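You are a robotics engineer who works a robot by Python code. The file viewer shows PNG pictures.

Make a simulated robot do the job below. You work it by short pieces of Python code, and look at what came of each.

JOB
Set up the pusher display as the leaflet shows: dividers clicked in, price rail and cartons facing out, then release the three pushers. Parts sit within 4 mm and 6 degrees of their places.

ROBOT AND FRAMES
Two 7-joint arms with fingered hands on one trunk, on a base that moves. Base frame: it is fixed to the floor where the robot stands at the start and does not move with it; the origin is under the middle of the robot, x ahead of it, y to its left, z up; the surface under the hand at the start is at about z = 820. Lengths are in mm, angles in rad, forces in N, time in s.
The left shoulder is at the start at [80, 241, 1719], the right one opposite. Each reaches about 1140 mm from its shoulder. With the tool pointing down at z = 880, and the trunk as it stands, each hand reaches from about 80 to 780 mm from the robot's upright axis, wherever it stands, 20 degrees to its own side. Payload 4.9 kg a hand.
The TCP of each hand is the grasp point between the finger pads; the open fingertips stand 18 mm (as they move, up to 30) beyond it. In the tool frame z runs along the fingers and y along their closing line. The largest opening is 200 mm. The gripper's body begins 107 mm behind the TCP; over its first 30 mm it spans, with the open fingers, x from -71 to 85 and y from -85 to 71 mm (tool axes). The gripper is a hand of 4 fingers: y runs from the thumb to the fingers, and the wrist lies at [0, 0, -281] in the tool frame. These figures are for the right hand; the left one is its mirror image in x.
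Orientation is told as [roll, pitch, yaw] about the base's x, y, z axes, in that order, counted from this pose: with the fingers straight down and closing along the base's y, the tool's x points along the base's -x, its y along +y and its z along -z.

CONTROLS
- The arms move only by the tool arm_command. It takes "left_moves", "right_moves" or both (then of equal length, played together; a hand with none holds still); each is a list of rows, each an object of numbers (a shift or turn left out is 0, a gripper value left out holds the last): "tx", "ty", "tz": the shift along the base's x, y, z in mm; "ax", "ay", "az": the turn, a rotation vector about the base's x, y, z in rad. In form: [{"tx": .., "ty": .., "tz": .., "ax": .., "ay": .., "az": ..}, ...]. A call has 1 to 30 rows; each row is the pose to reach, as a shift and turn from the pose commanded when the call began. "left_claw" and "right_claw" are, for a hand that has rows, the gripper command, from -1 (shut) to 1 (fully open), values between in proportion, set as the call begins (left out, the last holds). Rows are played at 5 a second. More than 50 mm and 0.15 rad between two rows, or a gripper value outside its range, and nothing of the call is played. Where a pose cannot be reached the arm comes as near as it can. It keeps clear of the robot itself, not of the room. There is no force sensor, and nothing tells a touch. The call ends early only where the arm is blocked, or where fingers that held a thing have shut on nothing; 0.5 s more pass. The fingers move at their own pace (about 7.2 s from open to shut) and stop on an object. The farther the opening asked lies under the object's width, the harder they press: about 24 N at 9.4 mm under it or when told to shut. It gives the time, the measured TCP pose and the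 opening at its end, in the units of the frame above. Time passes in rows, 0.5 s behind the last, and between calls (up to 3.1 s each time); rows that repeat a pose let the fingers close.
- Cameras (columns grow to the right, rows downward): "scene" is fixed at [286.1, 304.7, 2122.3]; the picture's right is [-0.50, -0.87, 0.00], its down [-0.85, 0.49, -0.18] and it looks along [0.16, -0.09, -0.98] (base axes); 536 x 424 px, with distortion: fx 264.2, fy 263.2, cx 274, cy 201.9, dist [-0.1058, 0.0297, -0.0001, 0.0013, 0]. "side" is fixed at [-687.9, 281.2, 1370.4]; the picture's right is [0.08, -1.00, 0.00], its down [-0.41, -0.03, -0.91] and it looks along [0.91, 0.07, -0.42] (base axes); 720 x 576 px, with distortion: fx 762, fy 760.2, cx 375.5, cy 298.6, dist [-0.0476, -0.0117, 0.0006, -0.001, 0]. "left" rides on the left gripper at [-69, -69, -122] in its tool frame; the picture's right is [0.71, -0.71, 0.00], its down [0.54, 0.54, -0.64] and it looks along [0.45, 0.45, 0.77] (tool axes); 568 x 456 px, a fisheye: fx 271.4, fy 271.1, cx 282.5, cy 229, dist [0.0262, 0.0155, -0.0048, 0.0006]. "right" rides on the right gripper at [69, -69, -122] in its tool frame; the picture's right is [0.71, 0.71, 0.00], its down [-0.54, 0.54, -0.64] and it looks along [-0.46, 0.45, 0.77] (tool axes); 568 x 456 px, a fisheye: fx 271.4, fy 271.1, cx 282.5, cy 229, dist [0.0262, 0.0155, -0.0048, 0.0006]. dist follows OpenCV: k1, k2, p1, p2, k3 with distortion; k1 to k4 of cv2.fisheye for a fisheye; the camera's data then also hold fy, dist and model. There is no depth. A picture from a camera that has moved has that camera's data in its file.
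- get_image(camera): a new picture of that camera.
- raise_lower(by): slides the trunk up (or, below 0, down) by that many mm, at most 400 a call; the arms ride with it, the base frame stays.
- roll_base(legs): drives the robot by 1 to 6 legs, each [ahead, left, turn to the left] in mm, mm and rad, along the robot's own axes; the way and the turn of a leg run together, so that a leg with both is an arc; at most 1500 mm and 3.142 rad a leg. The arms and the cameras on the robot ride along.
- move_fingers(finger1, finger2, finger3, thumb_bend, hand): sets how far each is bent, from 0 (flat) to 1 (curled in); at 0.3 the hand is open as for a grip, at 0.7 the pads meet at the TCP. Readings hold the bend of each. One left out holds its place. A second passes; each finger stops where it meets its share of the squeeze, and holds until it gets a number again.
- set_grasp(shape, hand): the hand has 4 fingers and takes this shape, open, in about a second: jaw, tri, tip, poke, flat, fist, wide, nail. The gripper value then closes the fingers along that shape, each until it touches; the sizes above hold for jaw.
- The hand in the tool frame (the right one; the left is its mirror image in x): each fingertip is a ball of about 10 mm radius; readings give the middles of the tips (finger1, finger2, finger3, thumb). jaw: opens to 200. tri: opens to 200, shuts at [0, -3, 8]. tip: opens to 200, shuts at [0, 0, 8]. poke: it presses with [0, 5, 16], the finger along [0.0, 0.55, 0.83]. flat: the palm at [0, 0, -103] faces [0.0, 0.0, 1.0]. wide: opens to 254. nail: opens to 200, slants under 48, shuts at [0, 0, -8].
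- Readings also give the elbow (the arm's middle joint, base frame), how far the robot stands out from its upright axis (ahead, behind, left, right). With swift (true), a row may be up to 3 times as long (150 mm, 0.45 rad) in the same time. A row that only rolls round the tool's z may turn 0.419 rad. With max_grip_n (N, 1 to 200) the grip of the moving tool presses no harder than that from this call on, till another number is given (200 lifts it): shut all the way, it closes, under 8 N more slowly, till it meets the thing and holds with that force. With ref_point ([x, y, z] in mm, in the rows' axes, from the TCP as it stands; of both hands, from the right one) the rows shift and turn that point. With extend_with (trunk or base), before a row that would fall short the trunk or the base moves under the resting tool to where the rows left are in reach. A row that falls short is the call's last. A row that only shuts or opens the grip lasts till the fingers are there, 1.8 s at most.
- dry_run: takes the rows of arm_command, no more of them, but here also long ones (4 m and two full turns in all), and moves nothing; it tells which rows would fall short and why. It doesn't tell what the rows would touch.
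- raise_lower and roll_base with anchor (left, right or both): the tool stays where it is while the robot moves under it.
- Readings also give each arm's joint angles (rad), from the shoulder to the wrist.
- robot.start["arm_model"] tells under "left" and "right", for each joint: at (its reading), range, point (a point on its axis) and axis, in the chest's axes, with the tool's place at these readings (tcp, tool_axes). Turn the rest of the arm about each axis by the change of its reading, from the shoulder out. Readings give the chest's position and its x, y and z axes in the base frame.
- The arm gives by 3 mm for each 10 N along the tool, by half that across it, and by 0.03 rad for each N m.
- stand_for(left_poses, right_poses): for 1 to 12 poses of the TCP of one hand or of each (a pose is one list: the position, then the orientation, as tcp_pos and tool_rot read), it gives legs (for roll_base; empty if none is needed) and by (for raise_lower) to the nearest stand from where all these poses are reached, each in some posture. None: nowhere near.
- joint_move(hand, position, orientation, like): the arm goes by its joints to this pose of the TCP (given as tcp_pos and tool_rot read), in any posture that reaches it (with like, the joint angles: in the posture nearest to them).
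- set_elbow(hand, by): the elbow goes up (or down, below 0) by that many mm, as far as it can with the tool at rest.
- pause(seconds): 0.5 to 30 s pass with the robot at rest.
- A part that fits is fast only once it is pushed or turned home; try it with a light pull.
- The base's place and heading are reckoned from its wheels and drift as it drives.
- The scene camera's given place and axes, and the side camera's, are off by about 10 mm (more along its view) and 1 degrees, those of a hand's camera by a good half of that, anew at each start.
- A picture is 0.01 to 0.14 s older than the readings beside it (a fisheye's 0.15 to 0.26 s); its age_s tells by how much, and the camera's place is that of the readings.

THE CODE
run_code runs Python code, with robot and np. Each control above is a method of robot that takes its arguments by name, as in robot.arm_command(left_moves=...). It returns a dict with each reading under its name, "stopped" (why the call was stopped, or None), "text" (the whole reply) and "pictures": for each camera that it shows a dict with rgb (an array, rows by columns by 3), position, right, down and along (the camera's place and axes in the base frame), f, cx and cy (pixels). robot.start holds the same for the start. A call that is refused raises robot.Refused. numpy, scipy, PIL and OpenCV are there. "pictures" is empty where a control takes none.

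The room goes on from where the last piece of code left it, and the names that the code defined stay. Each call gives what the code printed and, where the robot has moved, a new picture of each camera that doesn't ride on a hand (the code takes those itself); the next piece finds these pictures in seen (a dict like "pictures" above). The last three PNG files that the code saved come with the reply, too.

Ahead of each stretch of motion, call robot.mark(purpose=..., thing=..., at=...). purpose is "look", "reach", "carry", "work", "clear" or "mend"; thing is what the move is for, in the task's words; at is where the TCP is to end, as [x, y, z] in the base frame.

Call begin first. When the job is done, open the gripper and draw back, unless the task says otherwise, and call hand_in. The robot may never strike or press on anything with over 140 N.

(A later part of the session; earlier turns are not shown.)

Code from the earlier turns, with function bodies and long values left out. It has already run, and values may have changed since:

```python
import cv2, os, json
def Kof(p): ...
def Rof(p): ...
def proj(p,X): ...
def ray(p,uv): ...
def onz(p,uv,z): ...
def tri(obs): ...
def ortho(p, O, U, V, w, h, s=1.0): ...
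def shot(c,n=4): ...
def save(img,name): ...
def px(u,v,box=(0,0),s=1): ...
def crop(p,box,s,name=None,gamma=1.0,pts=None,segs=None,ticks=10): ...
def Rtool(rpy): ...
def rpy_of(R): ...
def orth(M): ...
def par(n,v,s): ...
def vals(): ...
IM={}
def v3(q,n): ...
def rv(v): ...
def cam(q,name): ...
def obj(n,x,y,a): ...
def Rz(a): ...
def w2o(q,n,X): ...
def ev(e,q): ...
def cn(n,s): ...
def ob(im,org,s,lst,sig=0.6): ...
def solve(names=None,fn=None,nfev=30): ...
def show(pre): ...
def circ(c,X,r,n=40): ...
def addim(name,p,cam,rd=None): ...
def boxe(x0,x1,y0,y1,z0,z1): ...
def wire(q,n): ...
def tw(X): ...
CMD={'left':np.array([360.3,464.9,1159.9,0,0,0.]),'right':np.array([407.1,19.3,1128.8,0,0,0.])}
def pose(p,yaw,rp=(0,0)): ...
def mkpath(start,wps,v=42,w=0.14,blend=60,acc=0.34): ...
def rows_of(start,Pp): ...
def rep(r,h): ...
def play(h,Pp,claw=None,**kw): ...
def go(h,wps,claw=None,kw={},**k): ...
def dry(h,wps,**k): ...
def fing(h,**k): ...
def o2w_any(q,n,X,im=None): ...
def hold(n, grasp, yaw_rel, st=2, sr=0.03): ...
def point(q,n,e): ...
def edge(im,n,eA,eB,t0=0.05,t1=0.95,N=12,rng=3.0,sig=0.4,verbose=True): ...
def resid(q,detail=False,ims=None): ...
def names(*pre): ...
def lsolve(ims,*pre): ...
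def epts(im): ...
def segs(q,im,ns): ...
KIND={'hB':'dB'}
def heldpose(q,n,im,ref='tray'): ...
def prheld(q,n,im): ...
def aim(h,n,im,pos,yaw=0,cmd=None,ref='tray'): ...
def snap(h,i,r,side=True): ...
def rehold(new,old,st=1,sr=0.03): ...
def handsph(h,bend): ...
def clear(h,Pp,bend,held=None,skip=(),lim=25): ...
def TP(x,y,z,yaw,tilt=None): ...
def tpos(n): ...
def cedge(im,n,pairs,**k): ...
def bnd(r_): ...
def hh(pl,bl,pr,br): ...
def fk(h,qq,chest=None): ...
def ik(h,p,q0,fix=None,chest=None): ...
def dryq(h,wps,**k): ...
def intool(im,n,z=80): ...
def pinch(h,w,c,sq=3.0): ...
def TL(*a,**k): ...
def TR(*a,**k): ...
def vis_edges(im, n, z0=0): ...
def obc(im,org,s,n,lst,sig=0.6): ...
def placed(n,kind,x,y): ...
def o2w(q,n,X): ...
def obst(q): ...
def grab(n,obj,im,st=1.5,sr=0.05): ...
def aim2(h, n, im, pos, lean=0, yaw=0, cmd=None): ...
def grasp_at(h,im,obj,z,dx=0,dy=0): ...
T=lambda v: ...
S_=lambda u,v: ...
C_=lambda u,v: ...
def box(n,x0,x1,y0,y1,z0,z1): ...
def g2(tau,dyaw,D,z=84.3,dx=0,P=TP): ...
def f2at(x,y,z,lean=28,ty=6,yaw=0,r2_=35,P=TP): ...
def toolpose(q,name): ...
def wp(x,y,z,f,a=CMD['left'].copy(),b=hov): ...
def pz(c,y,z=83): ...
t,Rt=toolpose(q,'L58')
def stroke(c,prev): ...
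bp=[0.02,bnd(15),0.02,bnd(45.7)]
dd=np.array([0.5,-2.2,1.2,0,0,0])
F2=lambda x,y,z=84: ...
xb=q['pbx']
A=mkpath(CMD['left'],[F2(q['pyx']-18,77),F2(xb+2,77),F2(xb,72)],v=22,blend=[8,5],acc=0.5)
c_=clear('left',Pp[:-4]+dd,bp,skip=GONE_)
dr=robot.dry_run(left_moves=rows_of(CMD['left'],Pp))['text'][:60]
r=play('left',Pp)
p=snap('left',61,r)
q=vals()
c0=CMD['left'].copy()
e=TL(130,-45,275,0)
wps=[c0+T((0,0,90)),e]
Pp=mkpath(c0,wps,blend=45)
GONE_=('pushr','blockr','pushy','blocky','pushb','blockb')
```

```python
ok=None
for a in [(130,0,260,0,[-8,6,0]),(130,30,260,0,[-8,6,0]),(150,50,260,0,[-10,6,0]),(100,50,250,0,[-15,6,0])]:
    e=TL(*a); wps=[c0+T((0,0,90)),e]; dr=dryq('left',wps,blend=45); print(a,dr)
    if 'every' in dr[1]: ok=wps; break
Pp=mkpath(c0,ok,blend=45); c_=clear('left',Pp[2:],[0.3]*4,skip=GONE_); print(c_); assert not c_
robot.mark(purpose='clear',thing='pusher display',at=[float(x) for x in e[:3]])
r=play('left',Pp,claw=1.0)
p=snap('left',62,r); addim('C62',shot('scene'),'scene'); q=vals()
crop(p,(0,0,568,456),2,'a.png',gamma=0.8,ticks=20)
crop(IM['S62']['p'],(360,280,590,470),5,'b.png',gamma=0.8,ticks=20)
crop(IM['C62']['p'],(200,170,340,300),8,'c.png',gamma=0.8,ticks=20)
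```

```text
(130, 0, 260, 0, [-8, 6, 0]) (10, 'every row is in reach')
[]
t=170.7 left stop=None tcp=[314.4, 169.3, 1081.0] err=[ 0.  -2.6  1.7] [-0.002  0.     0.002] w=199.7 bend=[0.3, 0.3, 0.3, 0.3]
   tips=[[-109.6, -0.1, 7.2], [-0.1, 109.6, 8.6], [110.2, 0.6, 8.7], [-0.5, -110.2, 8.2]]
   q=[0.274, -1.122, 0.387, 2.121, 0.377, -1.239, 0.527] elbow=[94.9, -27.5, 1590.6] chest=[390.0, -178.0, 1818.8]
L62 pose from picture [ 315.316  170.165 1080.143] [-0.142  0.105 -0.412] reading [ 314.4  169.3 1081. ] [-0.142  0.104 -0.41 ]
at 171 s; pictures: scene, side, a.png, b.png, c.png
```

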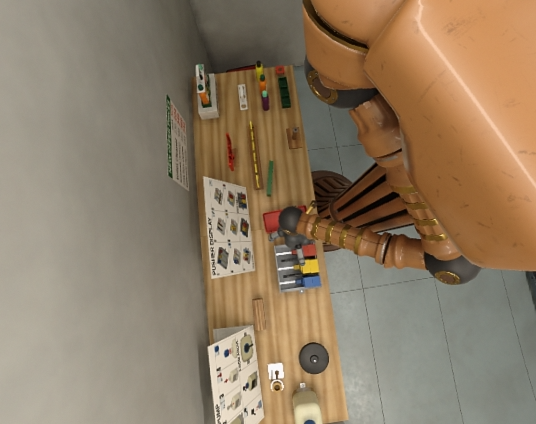

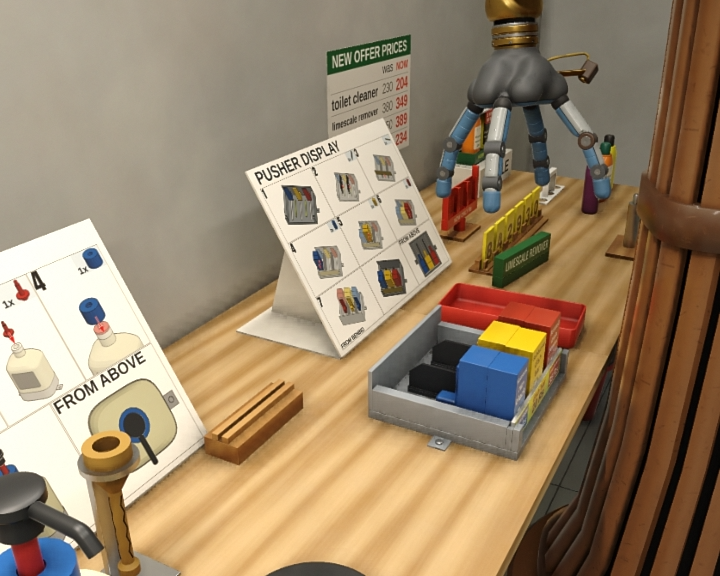

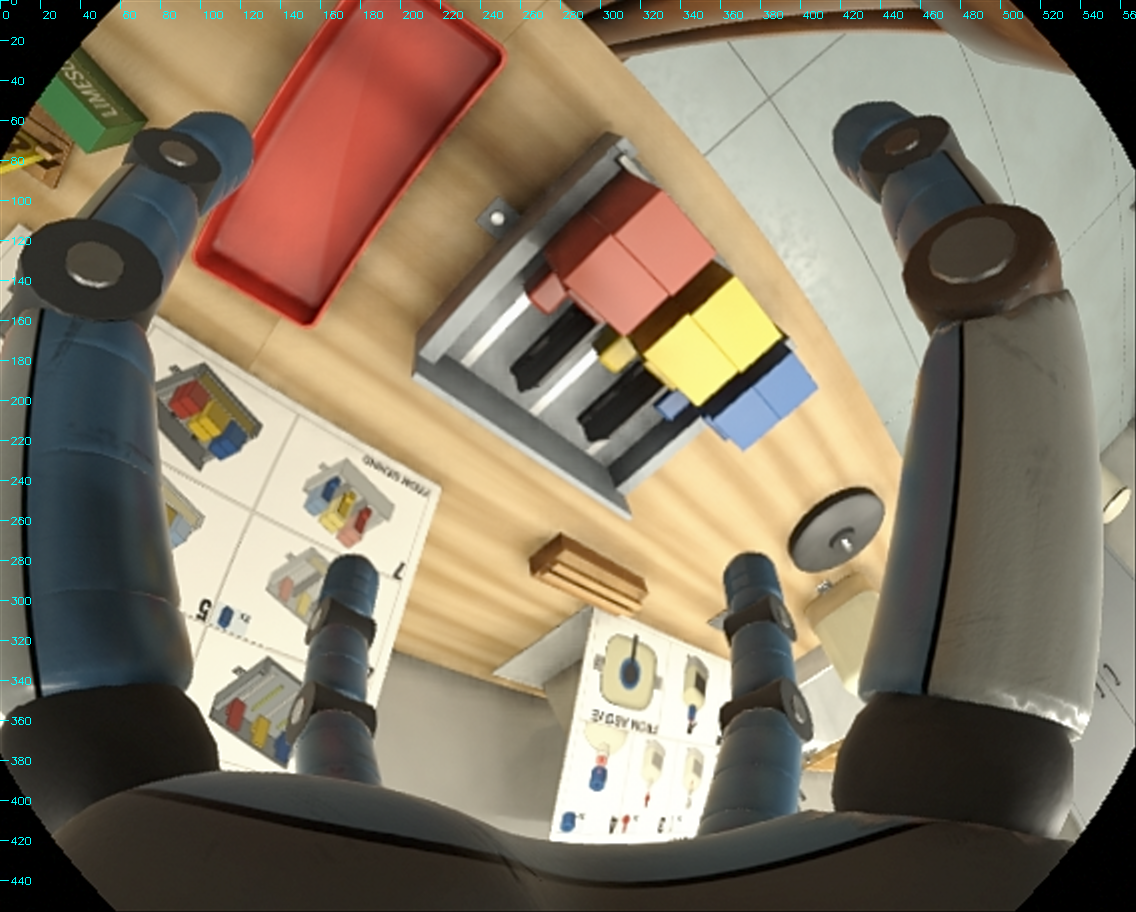

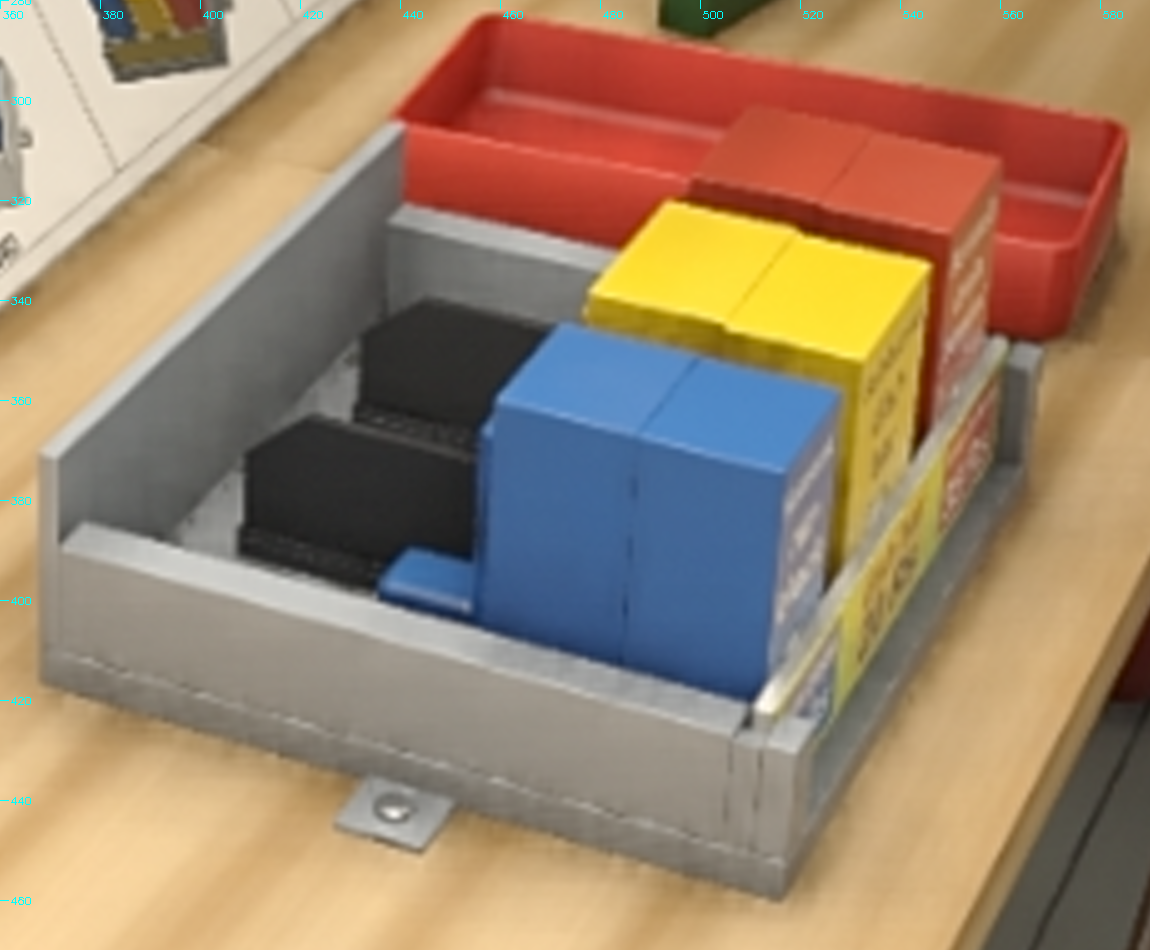

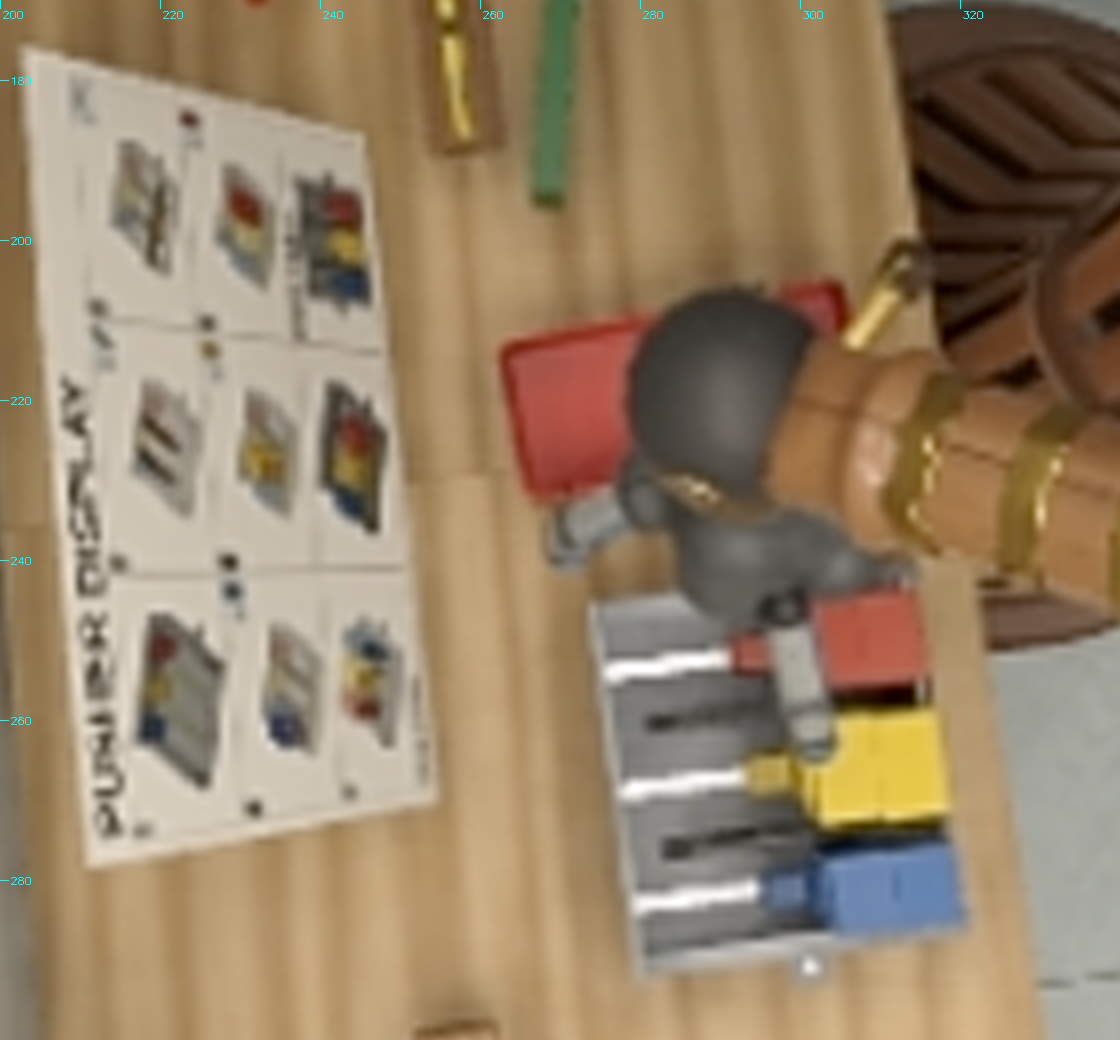

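```python
FIN={}
for n,k in [('B1','b1'),('B2','b2'),('Y1','y2'),('Y2','y1'),('K1','r1'),('K2','r2')]:
    x,y,_=tpos(n); placed('F'+n,KIND[n],x,-67.5 if n[1]=='1' else -32.2)
obc('S62',(360,280),5,'FB1',[('--h',785,468),('+-h',841,390),('-+h',638,433),('++h',697,358)])
obc('S62',(360,280),5,'FB2',[('-+h',494,398),('++h',561,323),('--h',638,433),('+-h',697,358)])
obc('S62',(360,280),5,'FY1',[('--h',863,360),('+-h',932,263),('-+h',724,328)])
obc('S62',(360,280),5,'FY2',[('-+h',586,291),('++h',667,199),('--h',723,322),('+-h',800,229)])
obc('S62',(360,280),5,'FK1',[('--h',952,233),('+-h',1002,159),('-+h',820,205),('++h',873,131)])
obc('S62',(360,280),5,'FK2',[('-+h',689,177),('++h',750,105),('--h',820,205),('+-h',873,131)])
for e_ in [('W,-D,hs','W,D,hs'),('-W,D,hB','W,D,hB'),('W,-D,0','W,D,0')]: edge('L62','tray',*e_,t0=0.1,t1=0.9,N=6,rng=2,verbose=False)
for n,es in [('FK1',['--h +-h','--h -+h']),('FK2',['-+h ++h','--h -+h']),('FY1',['--h +-h','--h -+h','+-h ++h']),('FY2',['--h -+h','+-h ++h']),('FB1',['--h +-h','--h -+h','+-h ++h']),('FB2',['--h -+h','+-h ++h'])]: cedge('L62',n,es,verbose=False)
pre=['F'+n+'_' for n in ('B1','B2','Y1','Y2','K1','K2')]
solve(names('L62_',*pre),lambda q:resid(q,ims=['L62','S62'])); q=vals(); resid(q,True,['L62','S62'])
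for n,c in zip(pre,'bbyyrr'): t_=tpos(n[:-1]); print(n,t_.round(1),'off lane centre',round(t_[0]-q[f'p{c}x'],1))
a=robot.start['pictures']['side']['rgb']; b=IM['S62']['p']['rgb']; save(np.hstack([a,b]),'a.png')
a=robot.start['pictures']['scene']['rgb'][40:,170:370]; b=IM['C62']['p']['rgb'][40:,170:370]; save(cv2.resize(np.hstack([a,b]),None,fx=2.6,fy=2.6,interpolation=cv2.INTER_CUBIC),'b.png')
save(np.hstack([crop(IM[k]['p'],(490,330,580,465),6,gamma=0.8,ticks=20) for k in ('S50','S62')]),'c.png')
```

```text
L62 edges rms 0.3 [('FK2', '(-0.5*rw,0.5*rd,rh)', '(0.5*rw,0.5*rd,rh)', array([-0.1, -0.5,  1.7]))]
S62 rms 0.35 []
FB1_ [-71.4 -68.1   0.4] off lane centre -0.8
FB2_ [-70.7 -31.8   0.1] off lane centre -0.1
FY1_ [ -4.4 -68.6  -0.3] off lane centre -0.8
FY2_ [ -1.7 -31.9  -0.5] off lane centre 1.9
FK1_ [ 68.2 -68.1   0.7] off lane centre 0.5
FK2_ [ 69.8 -31.9   1.5] off lane centre 2.0
at 171 s; pictures: a.png, b.png, c.png
```

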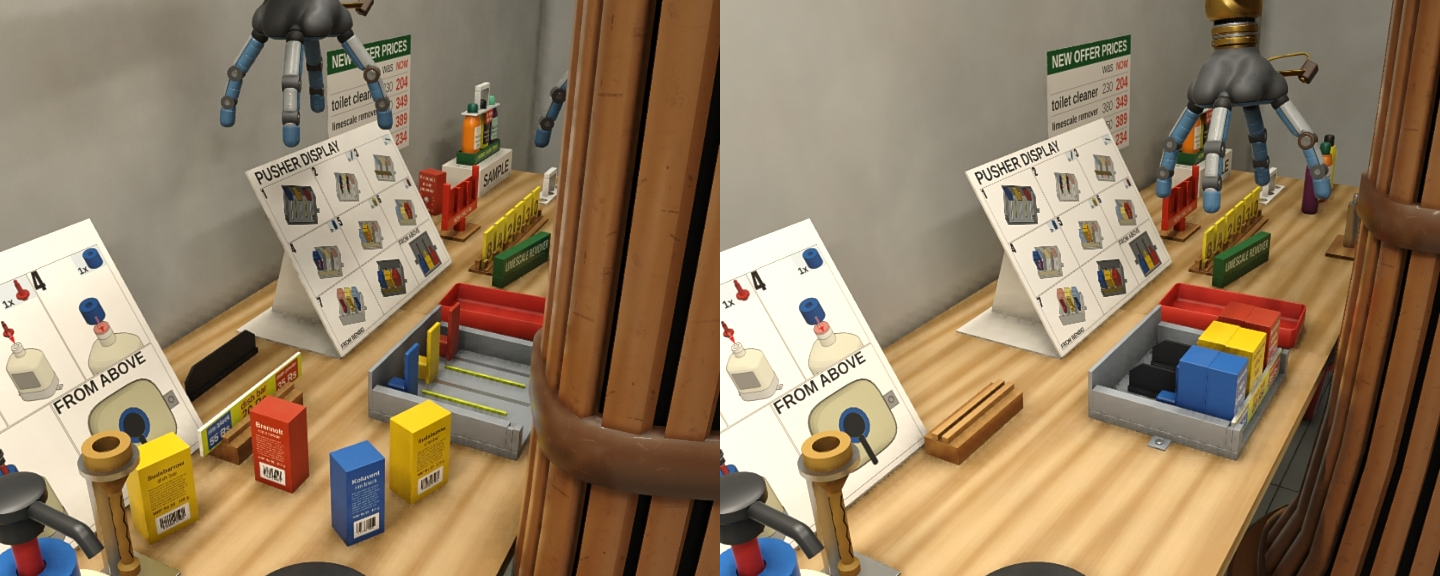

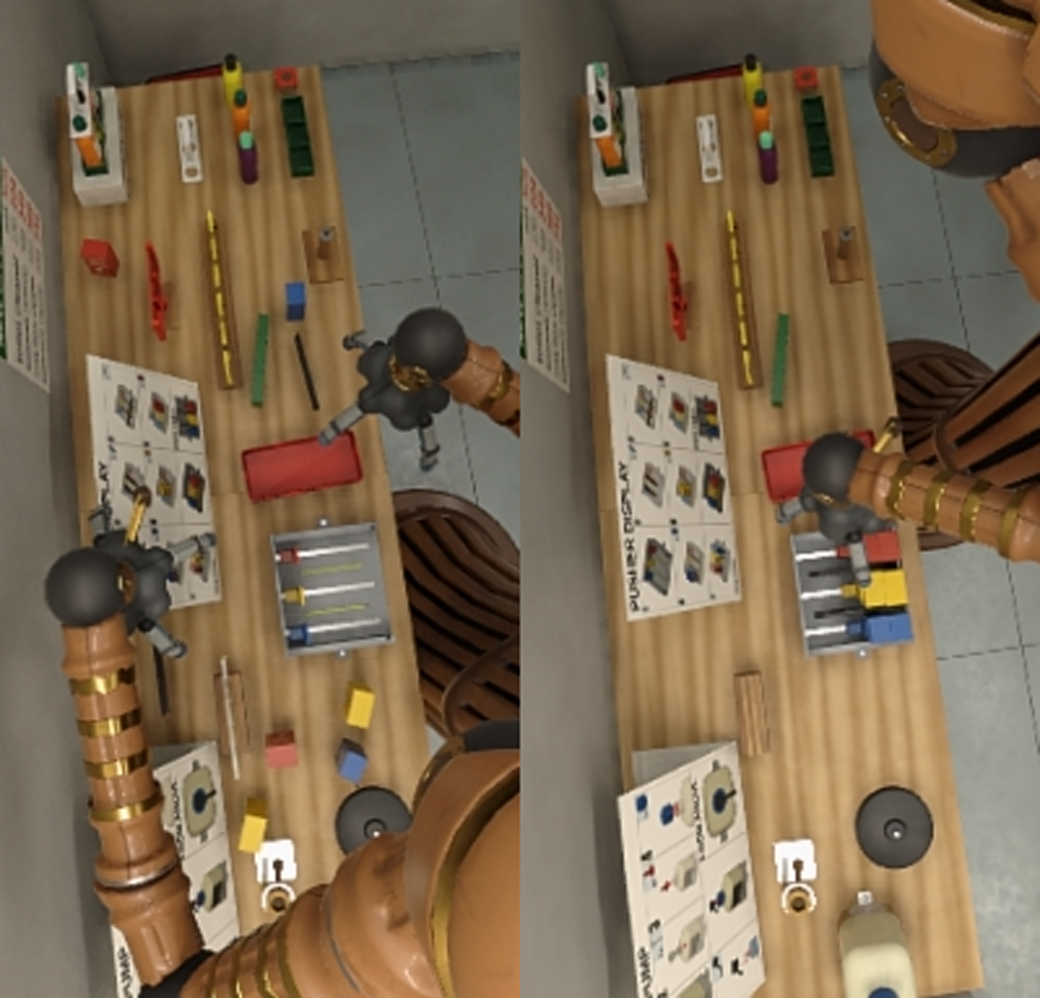

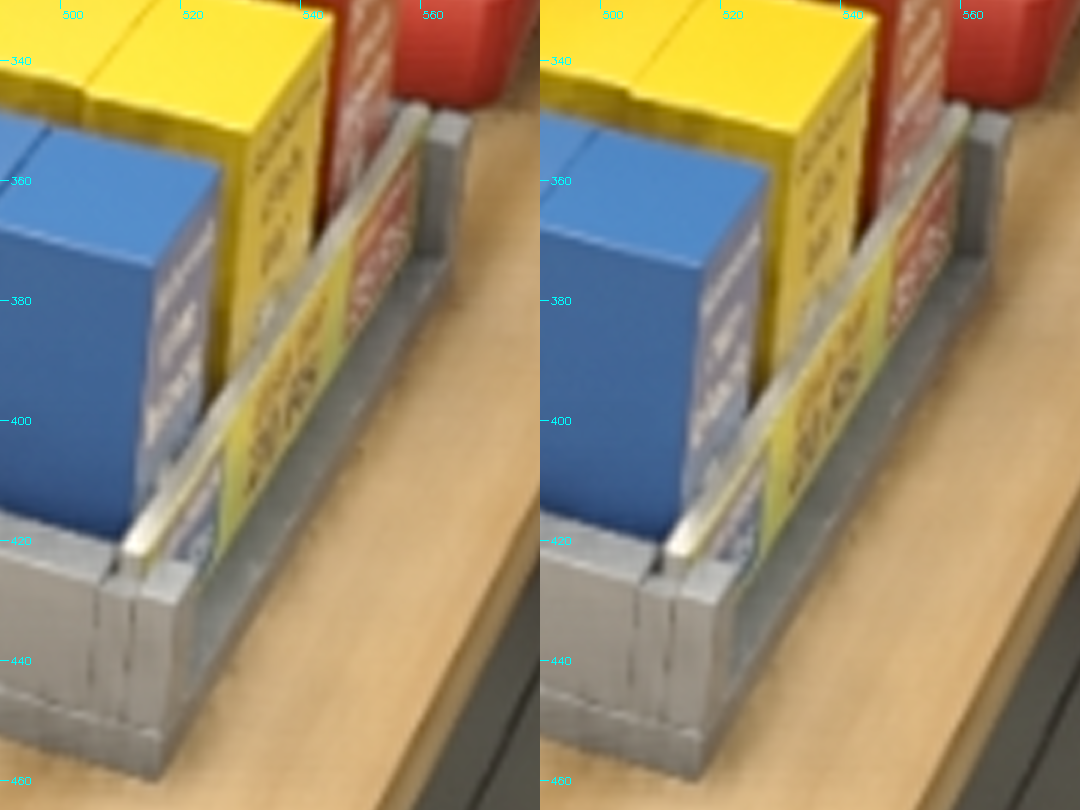

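Request:
hand_in()

```text
Handed in.
```

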